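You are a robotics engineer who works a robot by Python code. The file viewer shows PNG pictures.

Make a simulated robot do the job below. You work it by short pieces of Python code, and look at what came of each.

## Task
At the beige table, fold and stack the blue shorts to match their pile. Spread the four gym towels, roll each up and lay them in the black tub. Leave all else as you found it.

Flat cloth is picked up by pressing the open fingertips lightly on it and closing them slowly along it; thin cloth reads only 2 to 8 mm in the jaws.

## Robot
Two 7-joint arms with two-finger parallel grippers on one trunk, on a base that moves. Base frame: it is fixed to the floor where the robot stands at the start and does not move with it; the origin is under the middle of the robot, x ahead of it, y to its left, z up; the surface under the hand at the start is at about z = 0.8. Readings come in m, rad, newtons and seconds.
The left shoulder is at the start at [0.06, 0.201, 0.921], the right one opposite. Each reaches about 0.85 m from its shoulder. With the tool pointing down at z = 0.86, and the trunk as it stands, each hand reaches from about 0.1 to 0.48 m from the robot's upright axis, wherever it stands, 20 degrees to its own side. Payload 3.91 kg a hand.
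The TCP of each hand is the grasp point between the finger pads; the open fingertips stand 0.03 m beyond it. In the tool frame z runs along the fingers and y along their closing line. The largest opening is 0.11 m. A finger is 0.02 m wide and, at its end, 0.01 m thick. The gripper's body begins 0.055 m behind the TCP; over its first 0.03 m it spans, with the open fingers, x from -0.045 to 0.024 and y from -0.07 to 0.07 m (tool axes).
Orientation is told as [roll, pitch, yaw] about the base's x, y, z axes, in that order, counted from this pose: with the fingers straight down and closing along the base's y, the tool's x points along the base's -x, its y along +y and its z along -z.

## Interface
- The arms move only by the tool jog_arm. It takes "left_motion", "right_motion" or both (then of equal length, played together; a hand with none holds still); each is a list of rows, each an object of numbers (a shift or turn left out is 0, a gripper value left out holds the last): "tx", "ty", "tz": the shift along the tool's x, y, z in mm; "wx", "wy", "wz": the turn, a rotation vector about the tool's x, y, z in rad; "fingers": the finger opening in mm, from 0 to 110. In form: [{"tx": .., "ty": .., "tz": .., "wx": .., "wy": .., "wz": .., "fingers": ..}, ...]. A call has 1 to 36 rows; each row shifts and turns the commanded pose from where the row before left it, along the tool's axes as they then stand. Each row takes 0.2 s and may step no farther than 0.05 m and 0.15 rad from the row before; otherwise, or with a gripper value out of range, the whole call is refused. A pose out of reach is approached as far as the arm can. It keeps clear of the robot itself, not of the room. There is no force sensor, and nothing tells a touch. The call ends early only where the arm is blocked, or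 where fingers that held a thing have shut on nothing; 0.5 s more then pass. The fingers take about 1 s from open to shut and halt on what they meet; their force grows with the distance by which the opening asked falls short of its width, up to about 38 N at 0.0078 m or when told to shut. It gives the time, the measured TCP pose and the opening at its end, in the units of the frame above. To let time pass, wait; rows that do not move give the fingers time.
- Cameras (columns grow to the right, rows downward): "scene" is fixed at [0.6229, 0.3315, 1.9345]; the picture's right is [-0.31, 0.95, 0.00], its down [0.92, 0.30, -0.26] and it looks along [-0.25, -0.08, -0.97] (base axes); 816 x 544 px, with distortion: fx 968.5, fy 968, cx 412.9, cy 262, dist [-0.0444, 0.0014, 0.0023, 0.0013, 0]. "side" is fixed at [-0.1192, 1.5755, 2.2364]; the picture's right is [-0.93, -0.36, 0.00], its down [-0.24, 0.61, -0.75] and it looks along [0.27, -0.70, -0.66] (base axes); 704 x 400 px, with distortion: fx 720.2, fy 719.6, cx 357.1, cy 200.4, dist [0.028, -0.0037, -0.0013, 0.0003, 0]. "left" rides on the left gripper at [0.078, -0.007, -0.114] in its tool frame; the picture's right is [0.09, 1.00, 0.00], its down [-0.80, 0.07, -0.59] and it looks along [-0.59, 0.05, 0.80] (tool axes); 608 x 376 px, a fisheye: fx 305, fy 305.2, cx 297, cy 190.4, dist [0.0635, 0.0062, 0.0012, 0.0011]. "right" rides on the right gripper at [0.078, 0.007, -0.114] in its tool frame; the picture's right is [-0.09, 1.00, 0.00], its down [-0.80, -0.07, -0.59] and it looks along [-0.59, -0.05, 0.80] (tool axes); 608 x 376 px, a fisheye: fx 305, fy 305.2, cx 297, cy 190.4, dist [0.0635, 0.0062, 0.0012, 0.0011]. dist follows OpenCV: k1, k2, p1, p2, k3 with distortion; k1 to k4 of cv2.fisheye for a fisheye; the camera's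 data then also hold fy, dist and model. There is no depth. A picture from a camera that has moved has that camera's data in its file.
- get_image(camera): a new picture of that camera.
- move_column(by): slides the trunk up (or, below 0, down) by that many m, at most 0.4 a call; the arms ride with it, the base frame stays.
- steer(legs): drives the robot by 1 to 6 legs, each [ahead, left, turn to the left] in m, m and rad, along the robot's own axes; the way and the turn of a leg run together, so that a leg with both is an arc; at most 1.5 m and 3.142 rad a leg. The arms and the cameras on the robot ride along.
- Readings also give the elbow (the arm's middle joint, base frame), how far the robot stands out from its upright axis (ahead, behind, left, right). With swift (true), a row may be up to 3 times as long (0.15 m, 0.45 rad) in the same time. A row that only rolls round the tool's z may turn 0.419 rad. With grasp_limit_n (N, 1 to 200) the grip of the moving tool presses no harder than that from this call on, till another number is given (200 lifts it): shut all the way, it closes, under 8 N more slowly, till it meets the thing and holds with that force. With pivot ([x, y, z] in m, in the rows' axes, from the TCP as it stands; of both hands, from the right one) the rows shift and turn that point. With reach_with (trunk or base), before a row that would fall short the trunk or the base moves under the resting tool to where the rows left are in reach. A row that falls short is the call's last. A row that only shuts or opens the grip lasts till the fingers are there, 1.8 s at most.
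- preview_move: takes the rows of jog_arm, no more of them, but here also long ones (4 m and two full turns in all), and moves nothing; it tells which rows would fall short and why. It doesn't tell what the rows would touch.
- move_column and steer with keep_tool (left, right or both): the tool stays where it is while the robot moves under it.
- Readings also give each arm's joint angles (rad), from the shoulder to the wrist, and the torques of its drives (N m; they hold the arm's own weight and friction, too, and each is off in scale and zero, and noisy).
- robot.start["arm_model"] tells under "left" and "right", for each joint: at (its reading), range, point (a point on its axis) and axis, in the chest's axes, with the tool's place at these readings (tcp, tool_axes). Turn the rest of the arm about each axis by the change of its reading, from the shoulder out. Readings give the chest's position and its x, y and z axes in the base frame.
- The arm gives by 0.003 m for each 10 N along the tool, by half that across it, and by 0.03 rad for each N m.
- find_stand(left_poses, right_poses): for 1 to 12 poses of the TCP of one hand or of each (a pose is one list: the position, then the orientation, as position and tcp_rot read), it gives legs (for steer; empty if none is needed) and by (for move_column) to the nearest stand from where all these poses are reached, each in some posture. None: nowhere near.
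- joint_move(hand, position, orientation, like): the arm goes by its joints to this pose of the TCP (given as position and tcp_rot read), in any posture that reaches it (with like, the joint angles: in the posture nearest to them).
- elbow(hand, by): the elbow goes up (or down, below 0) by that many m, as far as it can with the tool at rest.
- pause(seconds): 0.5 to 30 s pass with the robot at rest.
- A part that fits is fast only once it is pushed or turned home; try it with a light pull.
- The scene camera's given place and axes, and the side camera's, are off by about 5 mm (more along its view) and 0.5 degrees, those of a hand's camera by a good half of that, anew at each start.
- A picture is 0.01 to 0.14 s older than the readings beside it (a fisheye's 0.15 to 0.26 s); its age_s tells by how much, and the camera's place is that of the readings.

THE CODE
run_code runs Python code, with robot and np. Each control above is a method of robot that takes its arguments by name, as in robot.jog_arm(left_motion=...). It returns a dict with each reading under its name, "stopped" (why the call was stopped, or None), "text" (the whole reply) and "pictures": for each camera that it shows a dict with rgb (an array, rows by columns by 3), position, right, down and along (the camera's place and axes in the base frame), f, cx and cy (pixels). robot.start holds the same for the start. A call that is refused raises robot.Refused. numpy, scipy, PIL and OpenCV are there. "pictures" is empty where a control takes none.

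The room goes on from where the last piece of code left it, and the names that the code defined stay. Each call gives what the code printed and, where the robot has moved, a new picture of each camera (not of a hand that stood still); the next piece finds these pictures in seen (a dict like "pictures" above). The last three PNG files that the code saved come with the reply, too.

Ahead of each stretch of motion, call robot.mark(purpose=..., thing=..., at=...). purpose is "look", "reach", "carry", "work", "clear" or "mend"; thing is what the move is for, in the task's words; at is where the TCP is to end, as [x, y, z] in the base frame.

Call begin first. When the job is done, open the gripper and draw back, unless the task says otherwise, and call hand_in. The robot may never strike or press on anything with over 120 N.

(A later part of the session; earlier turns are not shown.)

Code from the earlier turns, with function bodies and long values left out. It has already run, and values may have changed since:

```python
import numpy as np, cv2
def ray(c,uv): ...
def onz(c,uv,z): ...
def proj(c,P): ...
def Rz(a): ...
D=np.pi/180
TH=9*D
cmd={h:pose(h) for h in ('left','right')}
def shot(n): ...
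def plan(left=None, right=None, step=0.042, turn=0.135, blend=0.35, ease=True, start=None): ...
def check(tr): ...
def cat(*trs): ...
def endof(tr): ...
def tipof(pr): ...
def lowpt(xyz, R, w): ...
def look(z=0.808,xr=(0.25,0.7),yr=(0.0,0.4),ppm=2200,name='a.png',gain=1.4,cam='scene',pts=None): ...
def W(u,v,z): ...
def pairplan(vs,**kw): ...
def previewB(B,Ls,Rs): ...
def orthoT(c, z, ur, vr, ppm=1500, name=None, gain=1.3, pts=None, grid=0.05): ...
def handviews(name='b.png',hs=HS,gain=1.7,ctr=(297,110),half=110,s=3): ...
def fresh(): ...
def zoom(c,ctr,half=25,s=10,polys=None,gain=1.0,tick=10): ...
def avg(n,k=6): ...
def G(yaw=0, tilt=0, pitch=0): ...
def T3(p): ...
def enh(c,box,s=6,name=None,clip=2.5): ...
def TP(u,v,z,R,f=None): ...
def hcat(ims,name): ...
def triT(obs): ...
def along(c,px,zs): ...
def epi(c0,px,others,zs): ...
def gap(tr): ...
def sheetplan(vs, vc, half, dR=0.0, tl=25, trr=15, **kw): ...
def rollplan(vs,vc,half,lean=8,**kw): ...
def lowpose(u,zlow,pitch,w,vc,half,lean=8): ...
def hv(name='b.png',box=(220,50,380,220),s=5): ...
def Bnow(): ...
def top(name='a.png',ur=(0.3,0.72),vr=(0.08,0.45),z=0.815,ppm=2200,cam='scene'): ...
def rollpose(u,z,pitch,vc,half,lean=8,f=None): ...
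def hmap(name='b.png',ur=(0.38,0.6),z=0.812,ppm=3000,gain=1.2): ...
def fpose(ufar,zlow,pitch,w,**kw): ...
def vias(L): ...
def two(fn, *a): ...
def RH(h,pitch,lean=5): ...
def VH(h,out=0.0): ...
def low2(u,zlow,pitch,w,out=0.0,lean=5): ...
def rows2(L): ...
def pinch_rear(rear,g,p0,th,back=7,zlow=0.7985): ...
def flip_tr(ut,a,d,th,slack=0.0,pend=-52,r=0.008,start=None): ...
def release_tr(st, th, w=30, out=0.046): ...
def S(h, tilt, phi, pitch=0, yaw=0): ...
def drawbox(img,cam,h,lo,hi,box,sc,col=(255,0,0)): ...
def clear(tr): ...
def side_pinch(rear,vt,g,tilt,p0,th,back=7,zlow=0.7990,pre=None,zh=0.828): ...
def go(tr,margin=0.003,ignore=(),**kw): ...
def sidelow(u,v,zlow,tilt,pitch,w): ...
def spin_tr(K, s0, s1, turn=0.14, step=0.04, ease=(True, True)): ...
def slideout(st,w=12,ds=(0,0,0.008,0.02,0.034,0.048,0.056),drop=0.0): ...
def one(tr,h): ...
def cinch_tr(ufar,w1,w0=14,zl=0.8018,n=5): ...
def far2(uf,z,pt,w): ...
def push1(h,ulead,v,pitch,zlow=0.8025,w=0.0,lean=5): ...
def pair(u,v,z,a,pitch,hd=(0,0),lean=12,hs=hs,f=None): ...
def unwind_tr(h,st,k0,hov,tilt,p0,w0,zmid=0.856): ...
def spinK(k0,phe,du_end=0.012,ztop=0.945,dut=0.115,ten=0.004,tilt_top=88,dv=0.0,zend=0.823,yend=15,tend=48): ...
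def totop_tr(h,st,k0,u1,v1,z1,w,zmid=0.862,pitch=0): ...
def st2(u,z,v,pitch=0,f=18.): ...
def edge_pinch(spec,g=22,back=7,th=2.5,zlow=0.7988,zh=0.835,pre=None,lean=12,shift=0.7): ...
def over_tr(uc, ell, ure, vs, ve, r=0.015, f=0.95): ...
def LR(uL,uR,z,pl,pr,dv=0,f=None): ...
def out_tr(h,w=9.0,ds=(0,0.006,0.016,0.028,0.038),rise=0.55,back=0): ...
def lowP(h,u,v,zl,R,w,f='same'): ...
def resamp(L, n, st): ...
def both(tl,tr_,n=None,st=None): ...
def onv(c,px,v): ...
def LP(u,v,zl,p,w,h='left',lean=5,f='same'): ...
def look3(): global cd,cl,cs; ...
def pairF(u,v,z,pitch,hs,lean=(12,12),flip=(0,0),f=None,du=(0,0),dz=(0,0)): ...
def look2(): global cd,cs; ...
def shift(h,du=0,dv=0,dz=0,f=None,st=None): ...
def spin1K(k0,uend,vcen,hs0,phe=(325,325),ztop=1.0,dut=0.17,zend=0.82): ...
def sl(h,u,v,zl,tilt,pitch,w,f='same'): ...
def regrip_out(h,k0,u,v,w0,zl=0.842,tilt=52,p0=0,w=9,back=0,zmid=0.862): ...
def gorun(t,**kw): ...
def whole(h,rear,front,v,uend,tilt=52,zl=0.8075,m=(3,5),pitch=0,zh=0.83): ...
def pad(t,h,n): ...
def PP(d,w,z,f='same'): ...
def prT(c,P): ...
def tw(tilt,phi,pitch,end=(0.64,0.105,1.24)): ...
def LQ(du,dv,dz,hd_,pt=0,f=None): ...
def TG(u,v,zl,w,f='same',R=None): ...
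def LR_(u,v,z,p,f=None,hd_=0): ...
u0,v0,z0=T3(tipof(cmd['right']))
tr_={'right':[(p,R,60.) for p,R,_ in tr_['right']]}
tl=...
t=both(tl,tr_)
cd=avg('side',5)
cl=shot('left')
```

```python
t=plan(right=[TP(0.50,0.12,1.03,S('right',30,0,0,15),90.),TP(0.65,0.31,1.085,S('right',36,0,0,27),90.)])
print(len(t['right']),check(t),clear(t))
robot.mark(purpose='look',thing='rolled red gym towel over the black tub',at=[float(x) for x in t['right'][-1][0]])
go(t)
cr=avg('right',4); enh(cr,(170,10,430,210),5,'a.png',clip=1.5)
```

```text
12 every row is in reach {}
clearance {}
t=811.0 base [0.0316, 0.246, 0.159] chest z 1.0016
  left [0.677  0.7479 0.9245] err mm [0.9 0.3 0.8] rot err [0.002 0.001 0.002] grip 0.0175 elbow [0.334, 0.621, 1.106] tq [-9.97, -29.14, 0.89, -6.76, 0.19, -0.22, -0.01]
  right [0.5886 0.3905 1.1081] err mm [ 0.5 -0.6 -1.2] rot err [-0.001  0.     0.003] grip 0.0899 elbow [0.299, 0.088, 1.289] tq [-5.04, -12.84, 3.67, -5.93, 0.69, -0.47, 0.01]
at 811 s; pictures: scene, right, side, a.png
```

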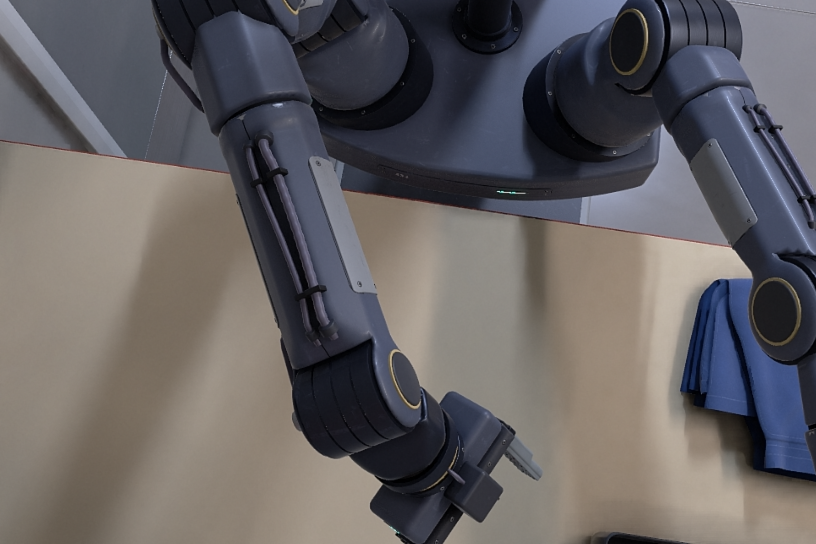

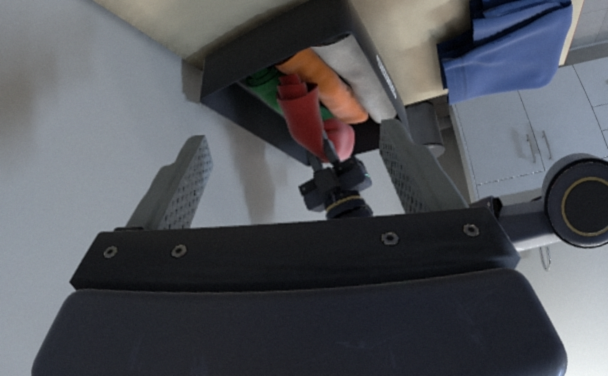

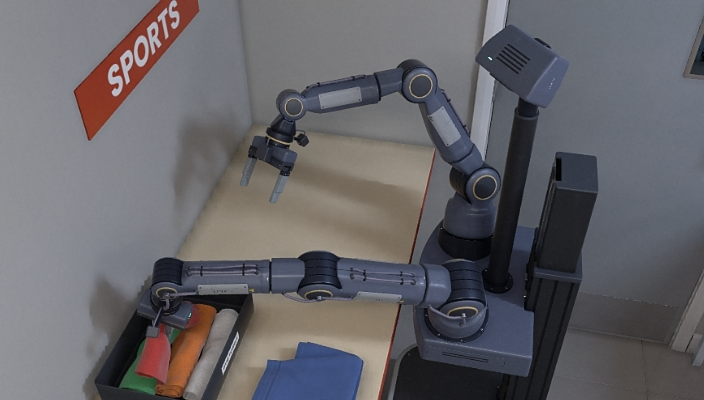

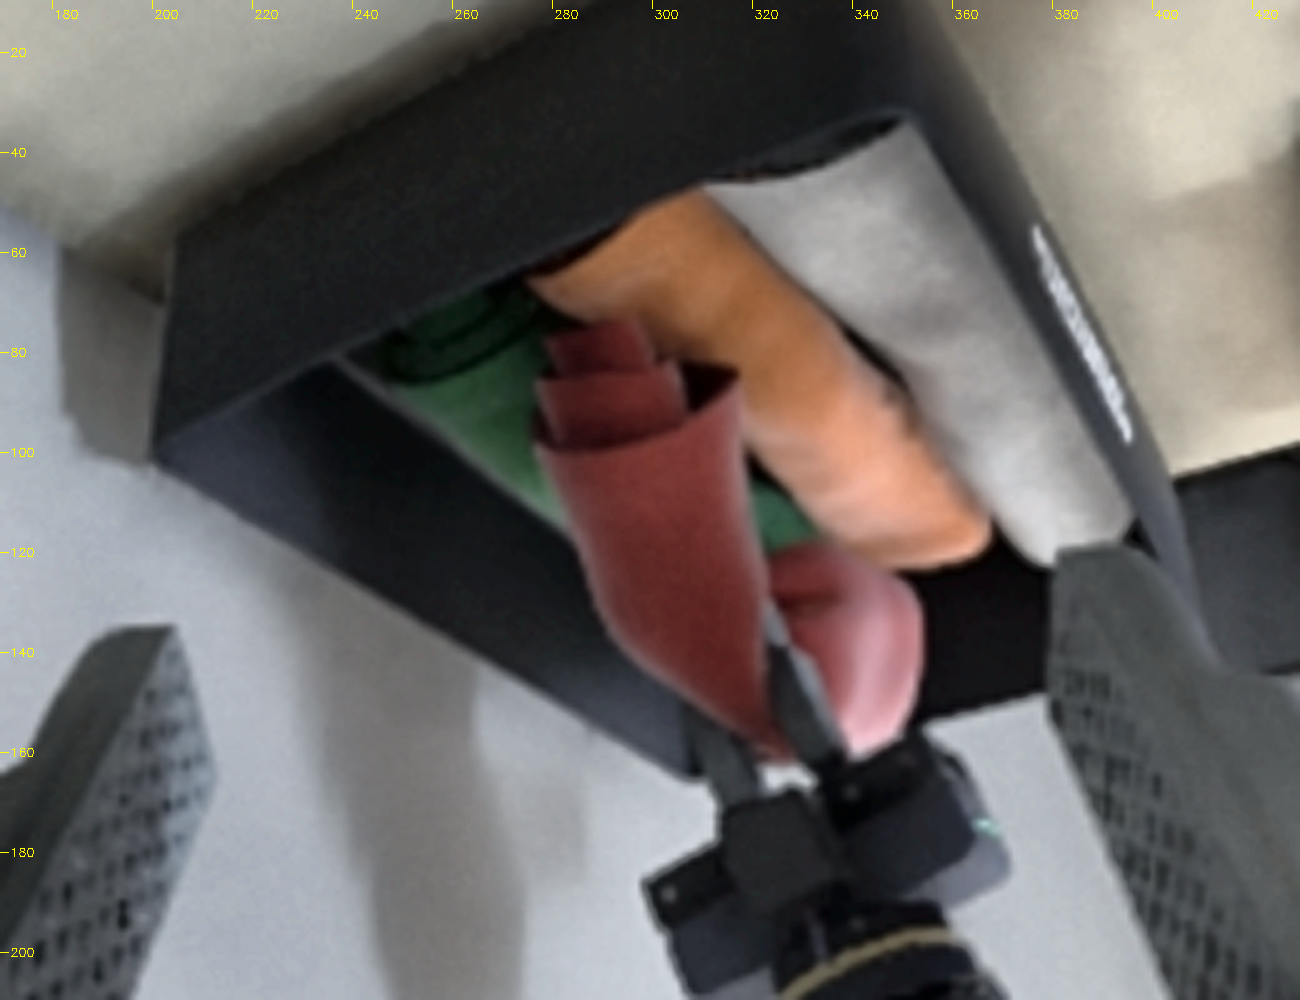

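```python
cd=avg('side',4)
print('flap',triT([(cd,(199,312)),(cr,(317,84))]),triT([(cd,(198,320)),(cr,(317,84))]))
print('core',triT([(cd,(187,301)),(cr,(288,75))]),triT([(cd,(191,303)),(cr,(297,74))]))
for z in (0.85,0.87,0.89,0.91): print(z,T3(onz(cr,(288,75),z)).round(3),T3(onz(cr,(290,99),z)).round(3))
```

```text
flap (array([0.7407, 0.5352, 0.8683]), [[2.3, 1.2], [-3.2, 2.6]]) (array([0.7433, 0.5486, 0.8556]), [[1.0, 0.5], [-1.3, 1.0]])
core (array([0.7796, 0.5045, 0.859 ]), [[4.6, 2.7], [-6.6, 5.7]]) (array([0.7666, 0.5091, 0.8602]), [[4.8, 2.6], [-6.8, 5.7]])
0.85 [0.77  0.508 0.85 ] [0.802 0.565 0.85 ]
0.87 [0.757 0.487 0.87 ] [0.787 0.54  0.87 ]
0.89 [0.745 0.466 0.89 ] [0.773 0.516 0.89 ]
0.91 [0.732 0.445 0.91 ] [0.758 0.491 0.91 ]
at 811 s; pictures: none, as the robot has not moved
```

```python
t=plan(left=[LR_(0.812,0.624,0.910,22),LR_(0.815,0.627,0.878,20),LR_(0.801,0.634,0.852,15),LR_(0.785,0.637,0.834,10)],step=[0.02,0.018,0.014,0.012],turn=0.07)
print(len(t['left']),check(t),clear(t))
robot.mark(purpose='carry',thing='rolled red gym towel, into the black tub',at=[float(x) for x in t['left'][-1][0]])
gorun(t)
cr=avg('right',3); cd=avg('side',4)
hcat([enh(cr,(210,20,410,170),5,clip=1.5),enh(cd,(100,270,250,400),5,clip=1.5)],'a.png')
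```

```text
8 left hand would fall short: row 8 (row 8: joint 4 at its end (1 is at the shoulder); short by 0.005 m and 0.035 rad; the last pose is in reach with the trunk moved by 0.05 m; with reach_with the robot looks for a place from which the rows are in reach) {}
clearance {}
NOT RUN: left hand would fall short: row 8 (row 8: joint 4 at its end (1 is at the shoulder); short by 0.005 m and 0.035 rad; the last pose is in reach with the trunk moved by 0.05 m; with reach_with the robot looks for a place from which the rows are in reach)
Traceback (most recent call last):
  File "code259", line 4, in <module>
    gorun(t)
    ~~~~~^^^
  File "code168", line 2, in gorun
    try: go(t,**kw); return True
         ~~^^^^^^^^
  File "code82", line 11, in go
    return run(tr,**kw)
  File "code13", line 58, in run
    if 'every row is in reach' not in t: print('NOT RUN:',t); raise RuntimeError('preview')
                                                              ^^^^^^^^^^^^^^^^^^^^^^^^^^^^^
RuntimeError: preview
at 811 s; pictures: scene, side
```

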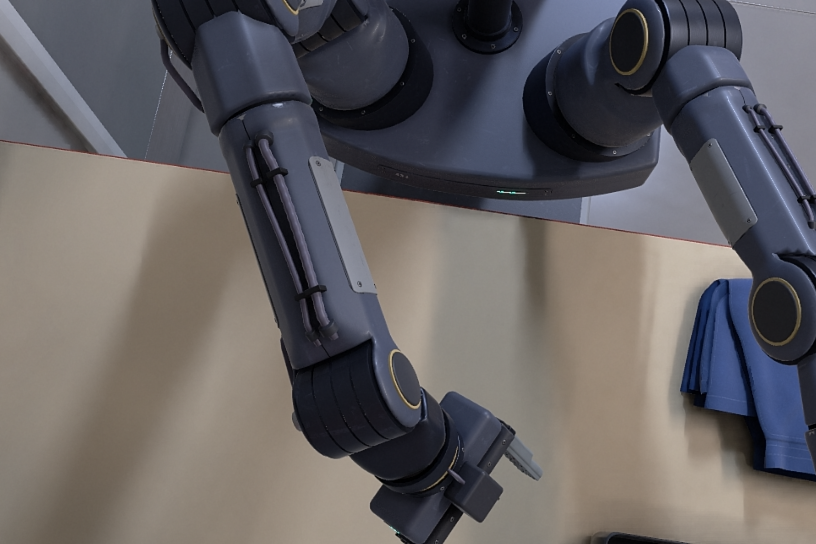

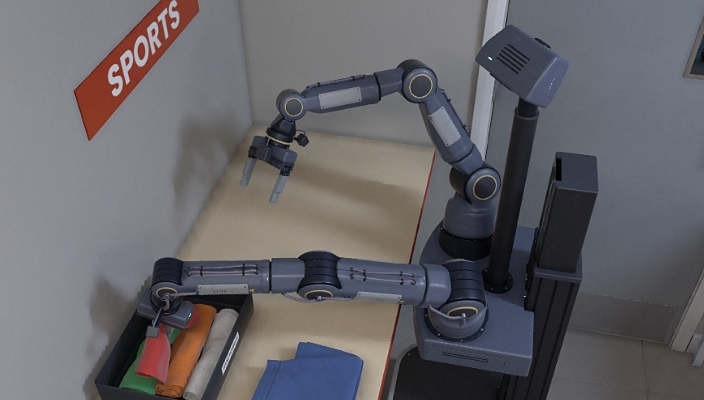

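```python
t=plan(left=[LR_(0.812,0.624,0.910,23),LR_(0.815,0.627,0.878,22),LR_(0.801,0.634,0.852,18),LR_(0.786,0.637,0.834,14)],step=[0.02,0.018,0.014,0.012],turn=0.07)
print(len(t['left']),check(t),clear(t))
robot.mark(purpose='carry',thing='rolled red gym towel, into the black tub',at=[float(x) for x in t['left'][-1][0]])
gorun(t)
cr=avg('right',3); cd=avg('side',4)
hcat([enh(cr,(210,20,410,170),5,clip=1.5),enh(cd,(100,270,250,400),5,clip=1.5)],'a.png')
```

```text
9 every row is in reach {}
clearance {}
t=813.1 base [0.0316, 0.246, 0.159] chest z 1.0016
  left [0.6707 0.7542 0.8644] err mm [1.6 0.6 1.4] rot err [ 0.002 -0.01   0.003] grip 0.0174 elbow [0.333, 0.631, 1.093] tq [-8.73, -27.39, 0.66, -6.11, -0.03, 0.2, 0.0]
  right [0.5884 0.39   1.1086] err mm [ 0.3 -1.1 -0.7] rot err [-0.002 -0.001  0.002] grip 0.0899 elbow [0.298, 0.088, 1.289] tq [-5.31, -12.39, 3.34, -5.72, 0.57, -0.58, 0.06]
at 814 s; pictures: scene, left, side, a.png
```

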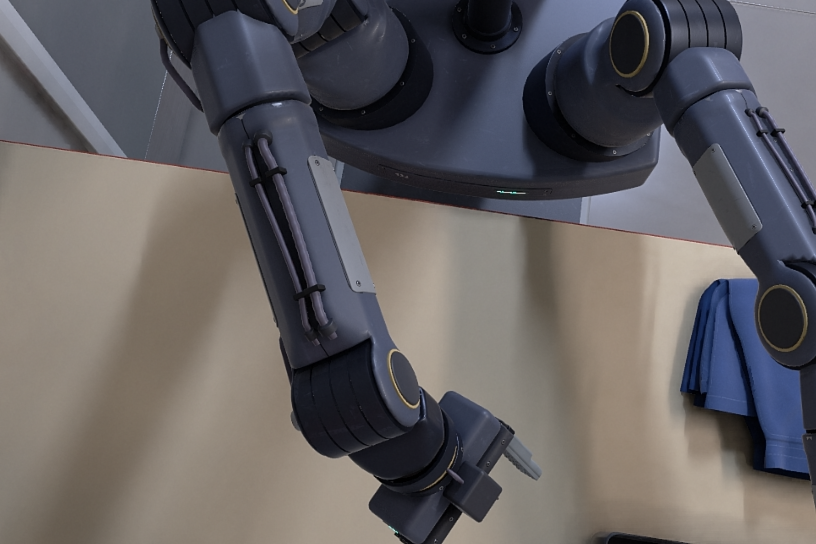

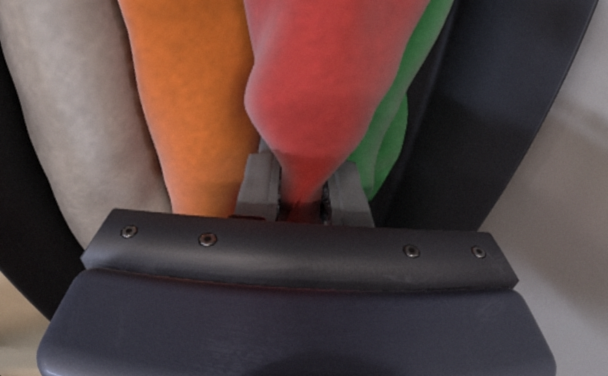

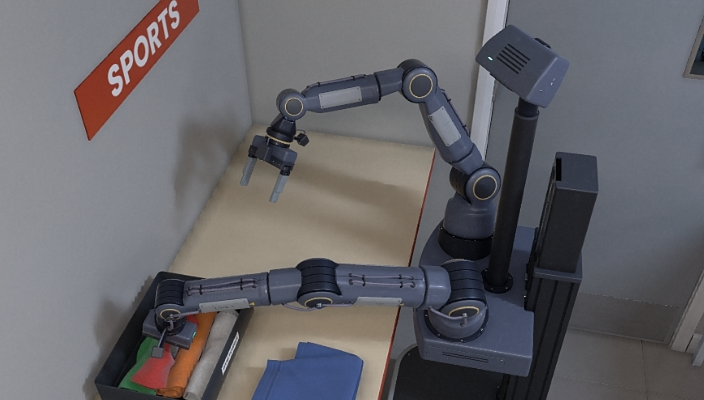

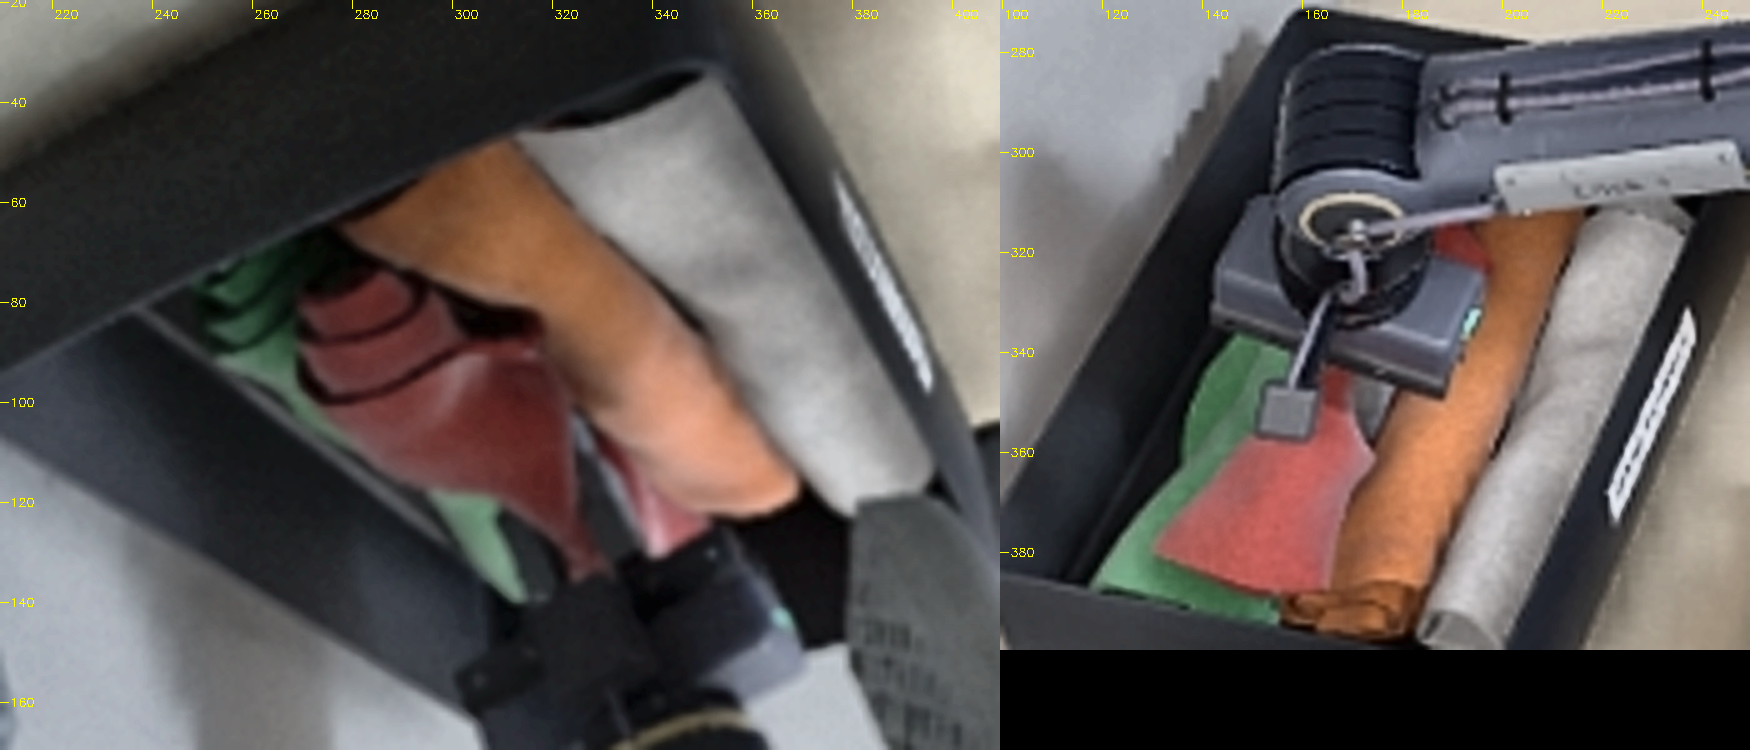

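```python
t1={'left':[LR_(0.788,0.637,0.834,15,28.),LR_(0.791,0.637,0.834,16,40.),LR_(0.794,0.637,0.835,17,50.),LR_(0.794,0.637,0.837,17,50.)]}
t2=plan(left=[LR_(0.790,0.637,0.87,17,54.),LR_(0.780,0.637,0.925,18,60.),LR_(0.70,0.66,0.99,14,80.)],step=[0.014,0.025,0.04],start=endof(t1))
t=cat(t1,t2); print(len(t['left']),check(t),clear(t))
robot.mark(purpose='clear',thing='rolled red gym towel',at=[float(x) for x in t['left'][-1][0]])
gorun(t)
cr=avg('right',3); cd=avg('side',4); cl=avg('left',3)
hcat([enh(cr,(210,20,410,170),5,clip=1.5),enh(cd,(100,270,250,400),5,clip=1.5)],'a.png')
enh(cl,(150,0,608,240),3,'b.png',clip=1.5)
```

```text
13 every row is in reach {}
clearance {}
t=817.0 base [0.0316, 0.246, 0.159] chest z 1.0016
  left [0.5807 0.7631 1.0194] err mm [0.1 0.3 0.4] rot err [-0.002 -0.003 -0.001] grip 0.0799 elbow [0.245, 0.635, 1.219] tq [-8.05, -24.21, 1.91, -6.98, 0.17, -0.13, -0.01]
  right [0.5884 0.3902 1.1086] err mm [ 0.3 -0.9 -0.7] rot err [-0.002 -0.001  0.002] grip 0.0899 elbow [0.299, 0.088, 1.289] tq [-5.55, -12.94, 3.43, -5.74, 0.58, -0.57, 0.07]
at 817 s; pictures: scene, left, side, a.png, b.png
```

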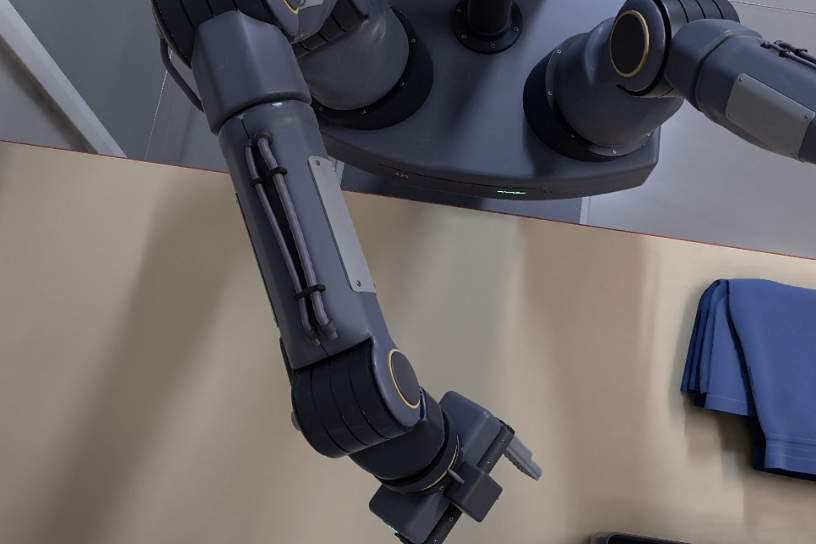

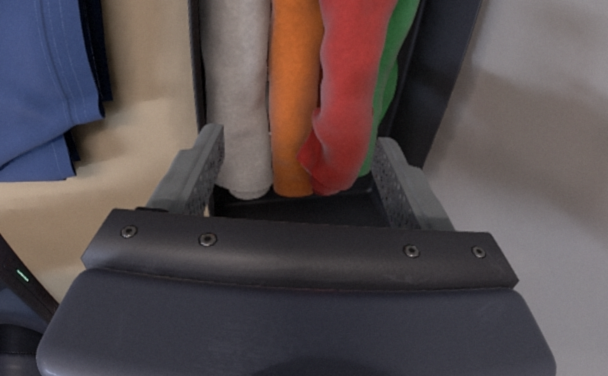

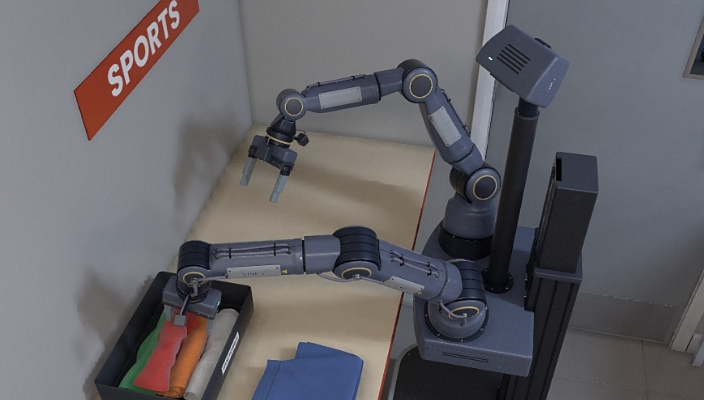

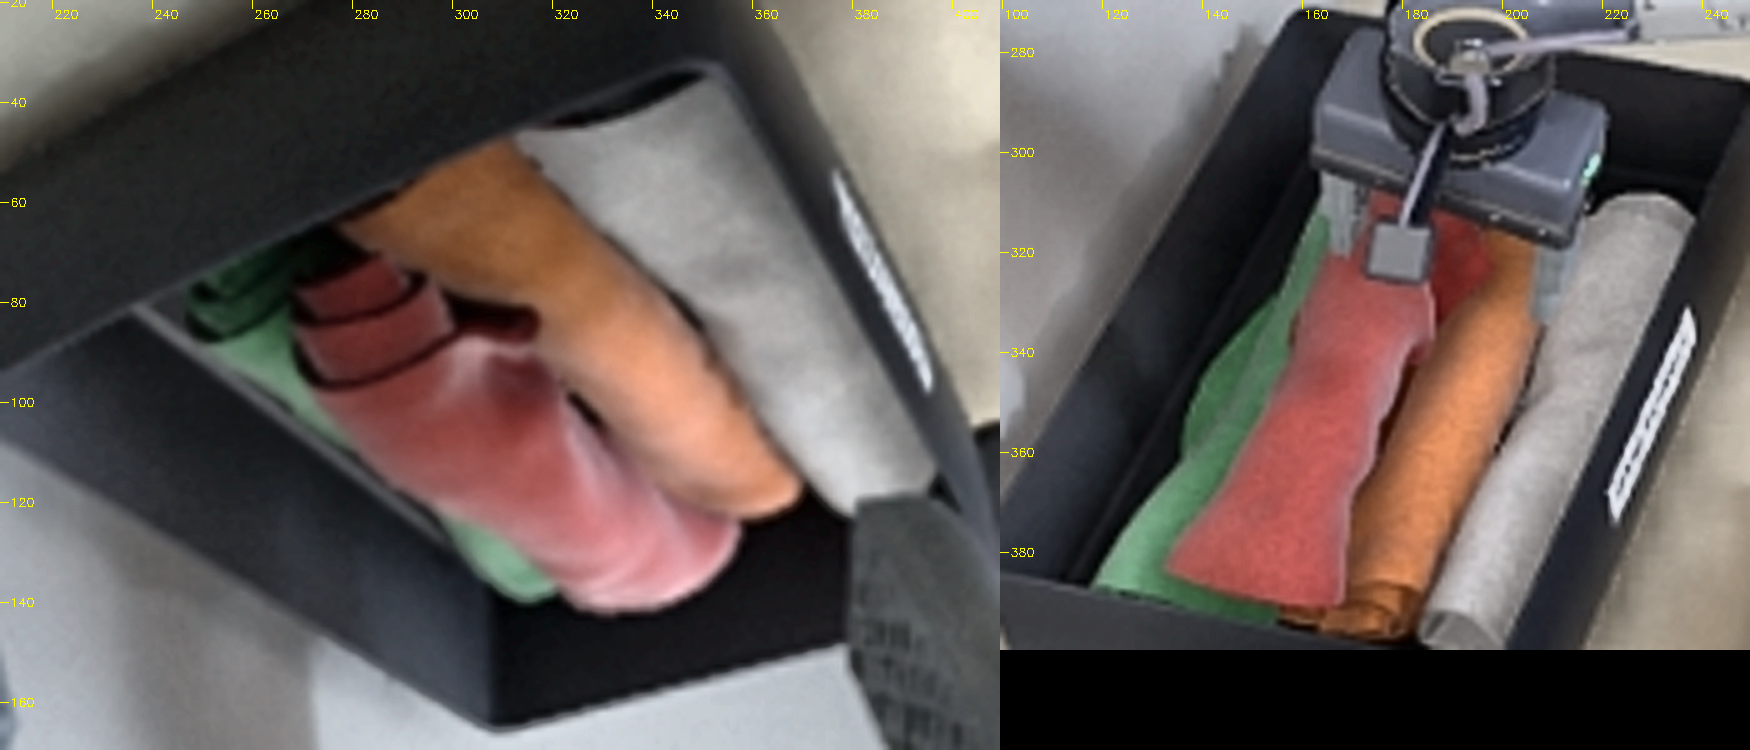

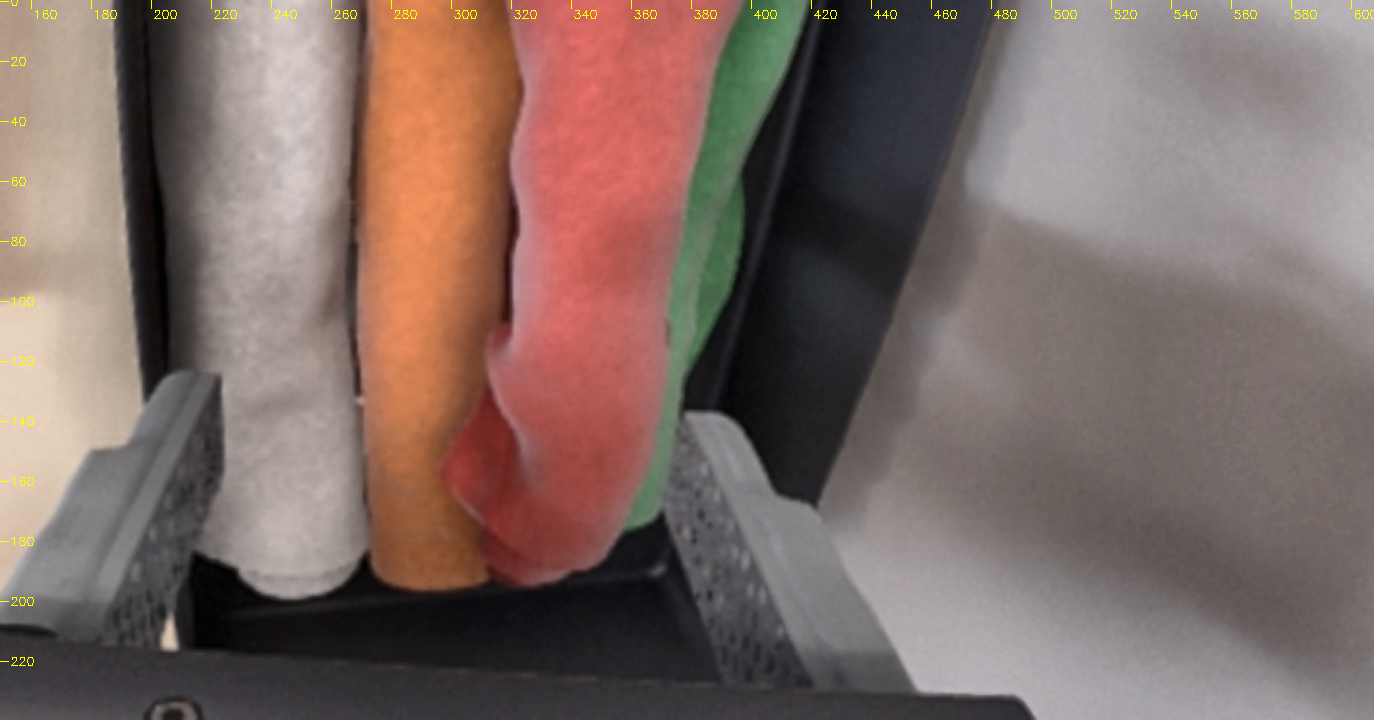

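```python
def redmask(c):
    hsv=cv2.cvtColor(c['rgb'],cv2.COLOR_RGB2HSV).astype(int); H,S_,V_=hsv[...,0],hsv[...,1],hsv[...,2]
    return (((H<=5)|(H>=165))&(S_>45)&(V_>25)).astype(np.uint8)
us=np.arange(0.72,0.88,0.002); vs=np.arange(0.47,0.785,0.004); zs=np.arange(0.81,0.93,0.002)
Gd=np.stack(np.meshgrid(us,vs,zs,indexing='ij'),-1).reshape(-1,3)
Pw=(Rz(TH)@Gd.T).T
ok=np.ones(len(Gd),bool)
for c in (cr,cl,cd):
    m=cv2.morphologyEx(redmask(c),cv2.MORPH_CLOSE,np.ones((3,3),np.uint8)); q=proj(c,Pw).round().astype(int)
    ins=(q[:,0]>=0)&(q[:,0]<m.shape[1])&(q[:,1]>=0)&(q[:,1]<m.shape[0])
    hit=np.ones(len(Gd),bool); hit[ins]=m[q[ins,1],q[ins,0]]>0
    if c is cd: hit|=(q[:,1]<327)
    ok&=hit
X=Gd[ok]
for v in np.arange(0.48,0.785,0.02):
    s=X[np.abs(X[:,1]-v)<0.003]
    if len(s): print(round(v,2),'u',s[:,0].min().round(3),s[:,0].max().round(3),'z',s[:,2].min().round(3),s[:,2].max().round(3))
print('left end far corner',triT([(cd,(133,383)),(cr,(322,139))]),'near',triT([(cd,(168,390)),(cr,(357,124))]))
print('right end',triT([(cl,(352,185)),(cr,(270,92))]),triT([(cl,(297,157)),(cr,(317,84))]))
```

```text
0.48 u 0.772 0.774 z 0.842 0.844
0.5 u 0.75 0.8 z 0.82 0.872
0.52 u 0.752 0.816 z 0.824 0.892
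0.54 u 0.736 0.828 z 0.81 0.912
0.56 u 0.738 0.842 z 0.81 0.928
0.58 u 0.728 0.844 z 0.81 0.928
0.6 u 0.72 0.836 z 0.81 0.928
0.62 u 0.722 0.836 z 0.81 0.928
0.64 u 0.73 0.836 z 0.81 0.922
0.66 u 0.736 0.836 z 0.81 0.91
0.68 u 0.74 0.838 z 0.81 0.9
0.7 u 0.744 0.84 z 0.81 0.89
0.72 u 0.744 0.844 z 0.81 0.88
0.74 u 0.742 0.828 z 0.81 0.868
0.76 u 0.738 0.816 z 0.81 0.858
0.78 u 0.742 0.85 z 0.81 0.846
left end far corner (array([0.828 , 0.7426, 0.8447]), [[-0.5, -0.3], [0.5, -0.4]]) near (array([0.7438, 0.7395, 0.8369]), [[0.4, 0.2], [-0.4, 0.3]])
right end (array([0.8092, 0.5125, 0.8653]), [[-2.1, -0.8], [-1.3, 1.3]]) (array([0.7414, 0.5502, 0.8532]), [[0.0, 0.0], [0.0, -0.0]])
at 817 s; pictures: none, as the robot has not moved
```

```python
t=plan(left=[LR_(0.56,0.56,1.02,8,90.),TP(0.41,0.43,1.02,RH('left',0,12),90.)],right=[TP(0.54,0.17,1.03,S('right',42,0,0,28),90.),TP(0.43,0.04,0.95,S('right',48,0,0,28),90.)])
print(len(t['left']),check(t),clear(t))
robot.mark(purpose='clear',thing='black tub with the rolled gym towels',at=[float(x) for x in t['left'][-1][0]])
go(t)
cr=avg('right',4); cd=avg('side',6); cs=avg('scene',3)
hcat([enh(cd,(85,262,260,400),5,clip=1.5),enh(cd,(240,330,380,400),5,clip=1.5)],'a.png')
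enh(cr,(220,100,400,215),7,'b.png',clip=1.5)
```

```text
11 every row is in reach {}
clearance {}
t=820.3 base [0.0316, 0.246, 0.159] chest z 1.0016
  left [0.337  0.4948 1.0497] err mm [ 0.3 -0.2  0.4] rot err [0.    0.002 0.001] grip 0.0899 elbow [0.027, 0.568, 1.319] tq [-1.82, -6.41, 2.08, -6.51, 0.18, -0.03, -0.01]
  right [0.4117 0.0849 0.9692] err mm [ 0.5 -0.8 -0.9] rot err [ 0.001 -0.002  0.   ] grip 0.0899 elbow [0.133, -0.057, 1.32] tq [-2.05, -4.49, 3.6, -3.76, 0.97, 0.38, 0.05]
at 820 s; pictures: scene, right, left, side, a.png, b.png
```

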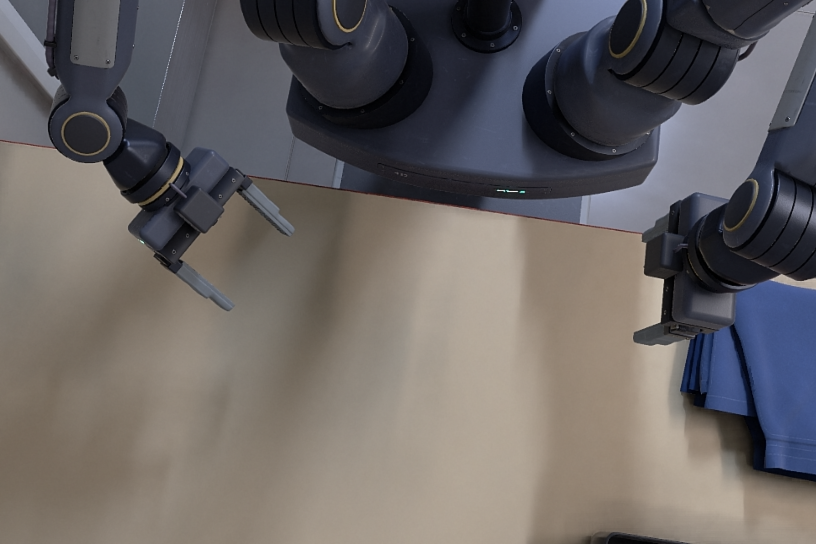

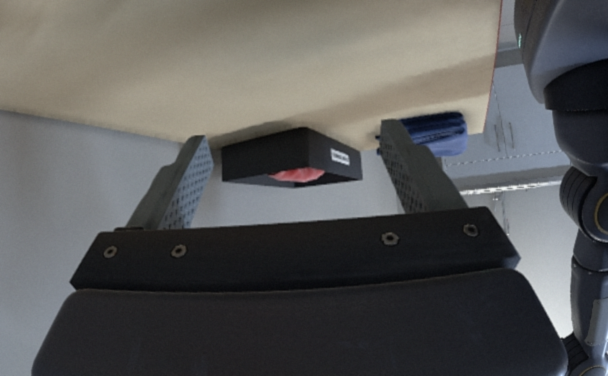

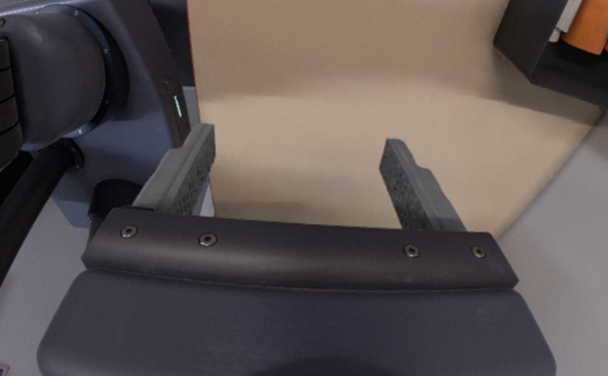

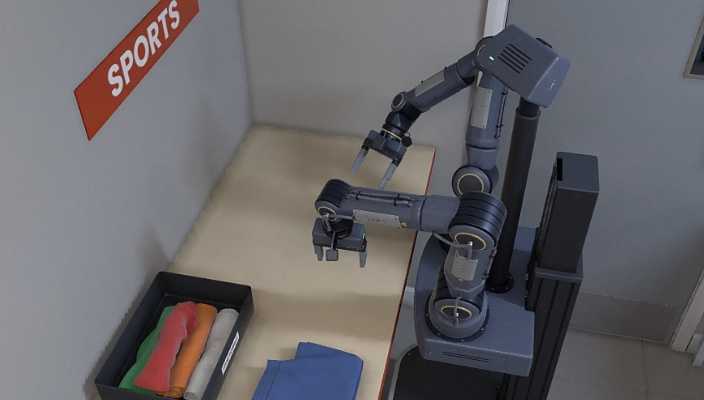

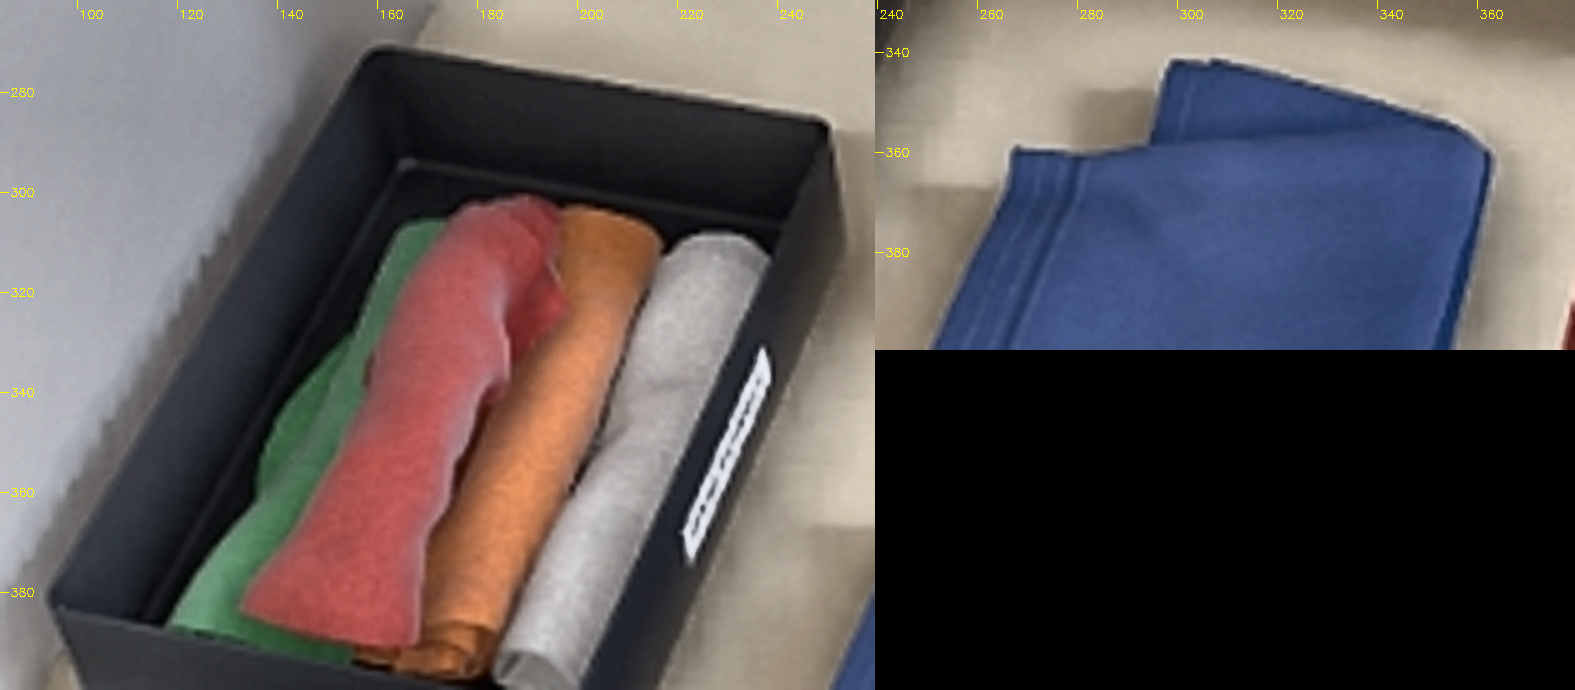

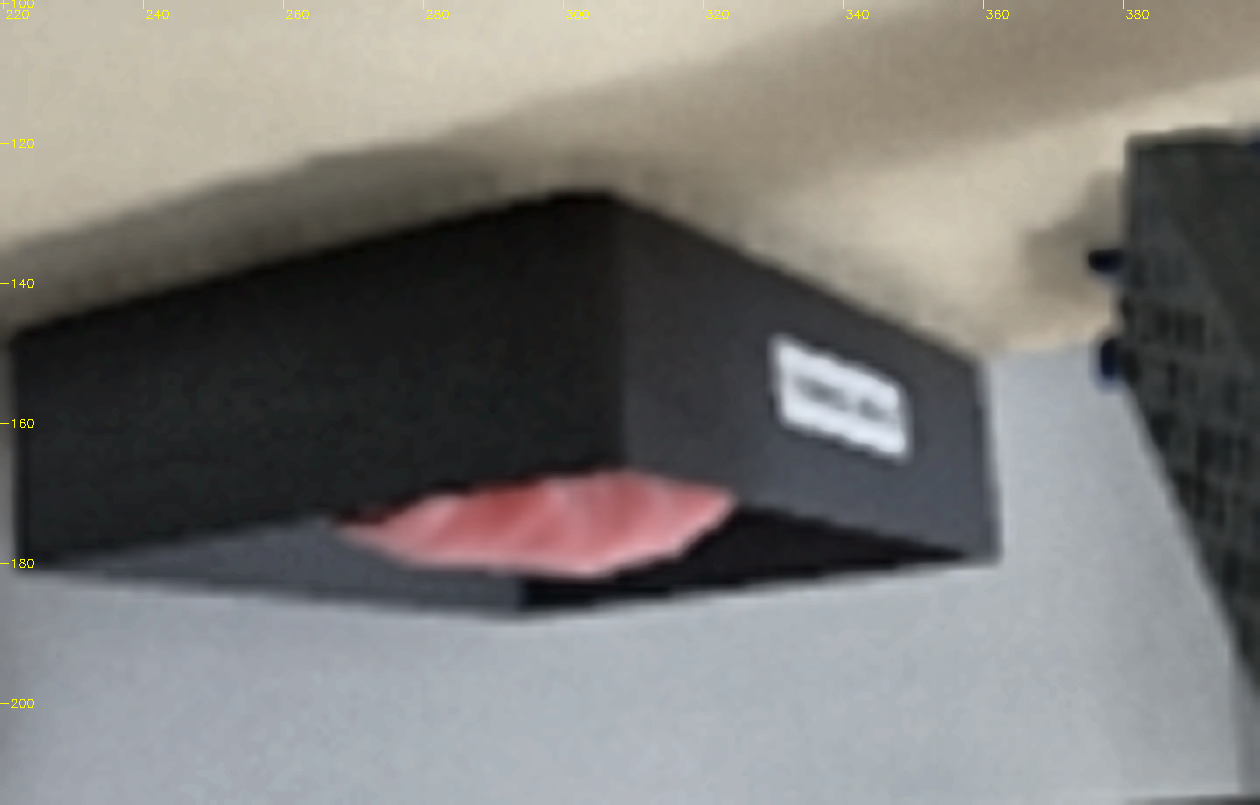

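```python
o=T3(np.array(cr['position']))
for q in [(272,177.5),(280,180),(292,181),(303,182),(315,179),(323,172)]:
    d=Rz(-TH)@ray(cr,q)[0]; s=(0.797-o[0])/d[0]; print(q,(o+d*s).round(3))
print('rim corners',proj(cr,W(0.885,0.447,0.888)).round(1),proj(cr,W(0.885,0.783,0.888)).round(1),proj(cr,W(0.641,0.447,0.888)).round(1),proj(cr,W(0.641,0.783,0.888)).round(1))
```

```text
(272, 177.5) [0.797 0.53  0.878]
(280, 180) [0.797 0.565 0.882]
(292, 181) [0.797 0.624 0.88 ]
(303, 182) [0.797 0.686 0.878]
(315, 179) [0.797 0.764 0.863]
(323, 172) [0.797 0.826 0.834]
rim corners [[224.2 183.4]] [[295.3 190.1]] [[310.2 168.9]] [[364.1 181.3]]
at 820 s; pictures: none, as the robot has not moved
```

Request:
hand_in()

```text
Handed in.
```

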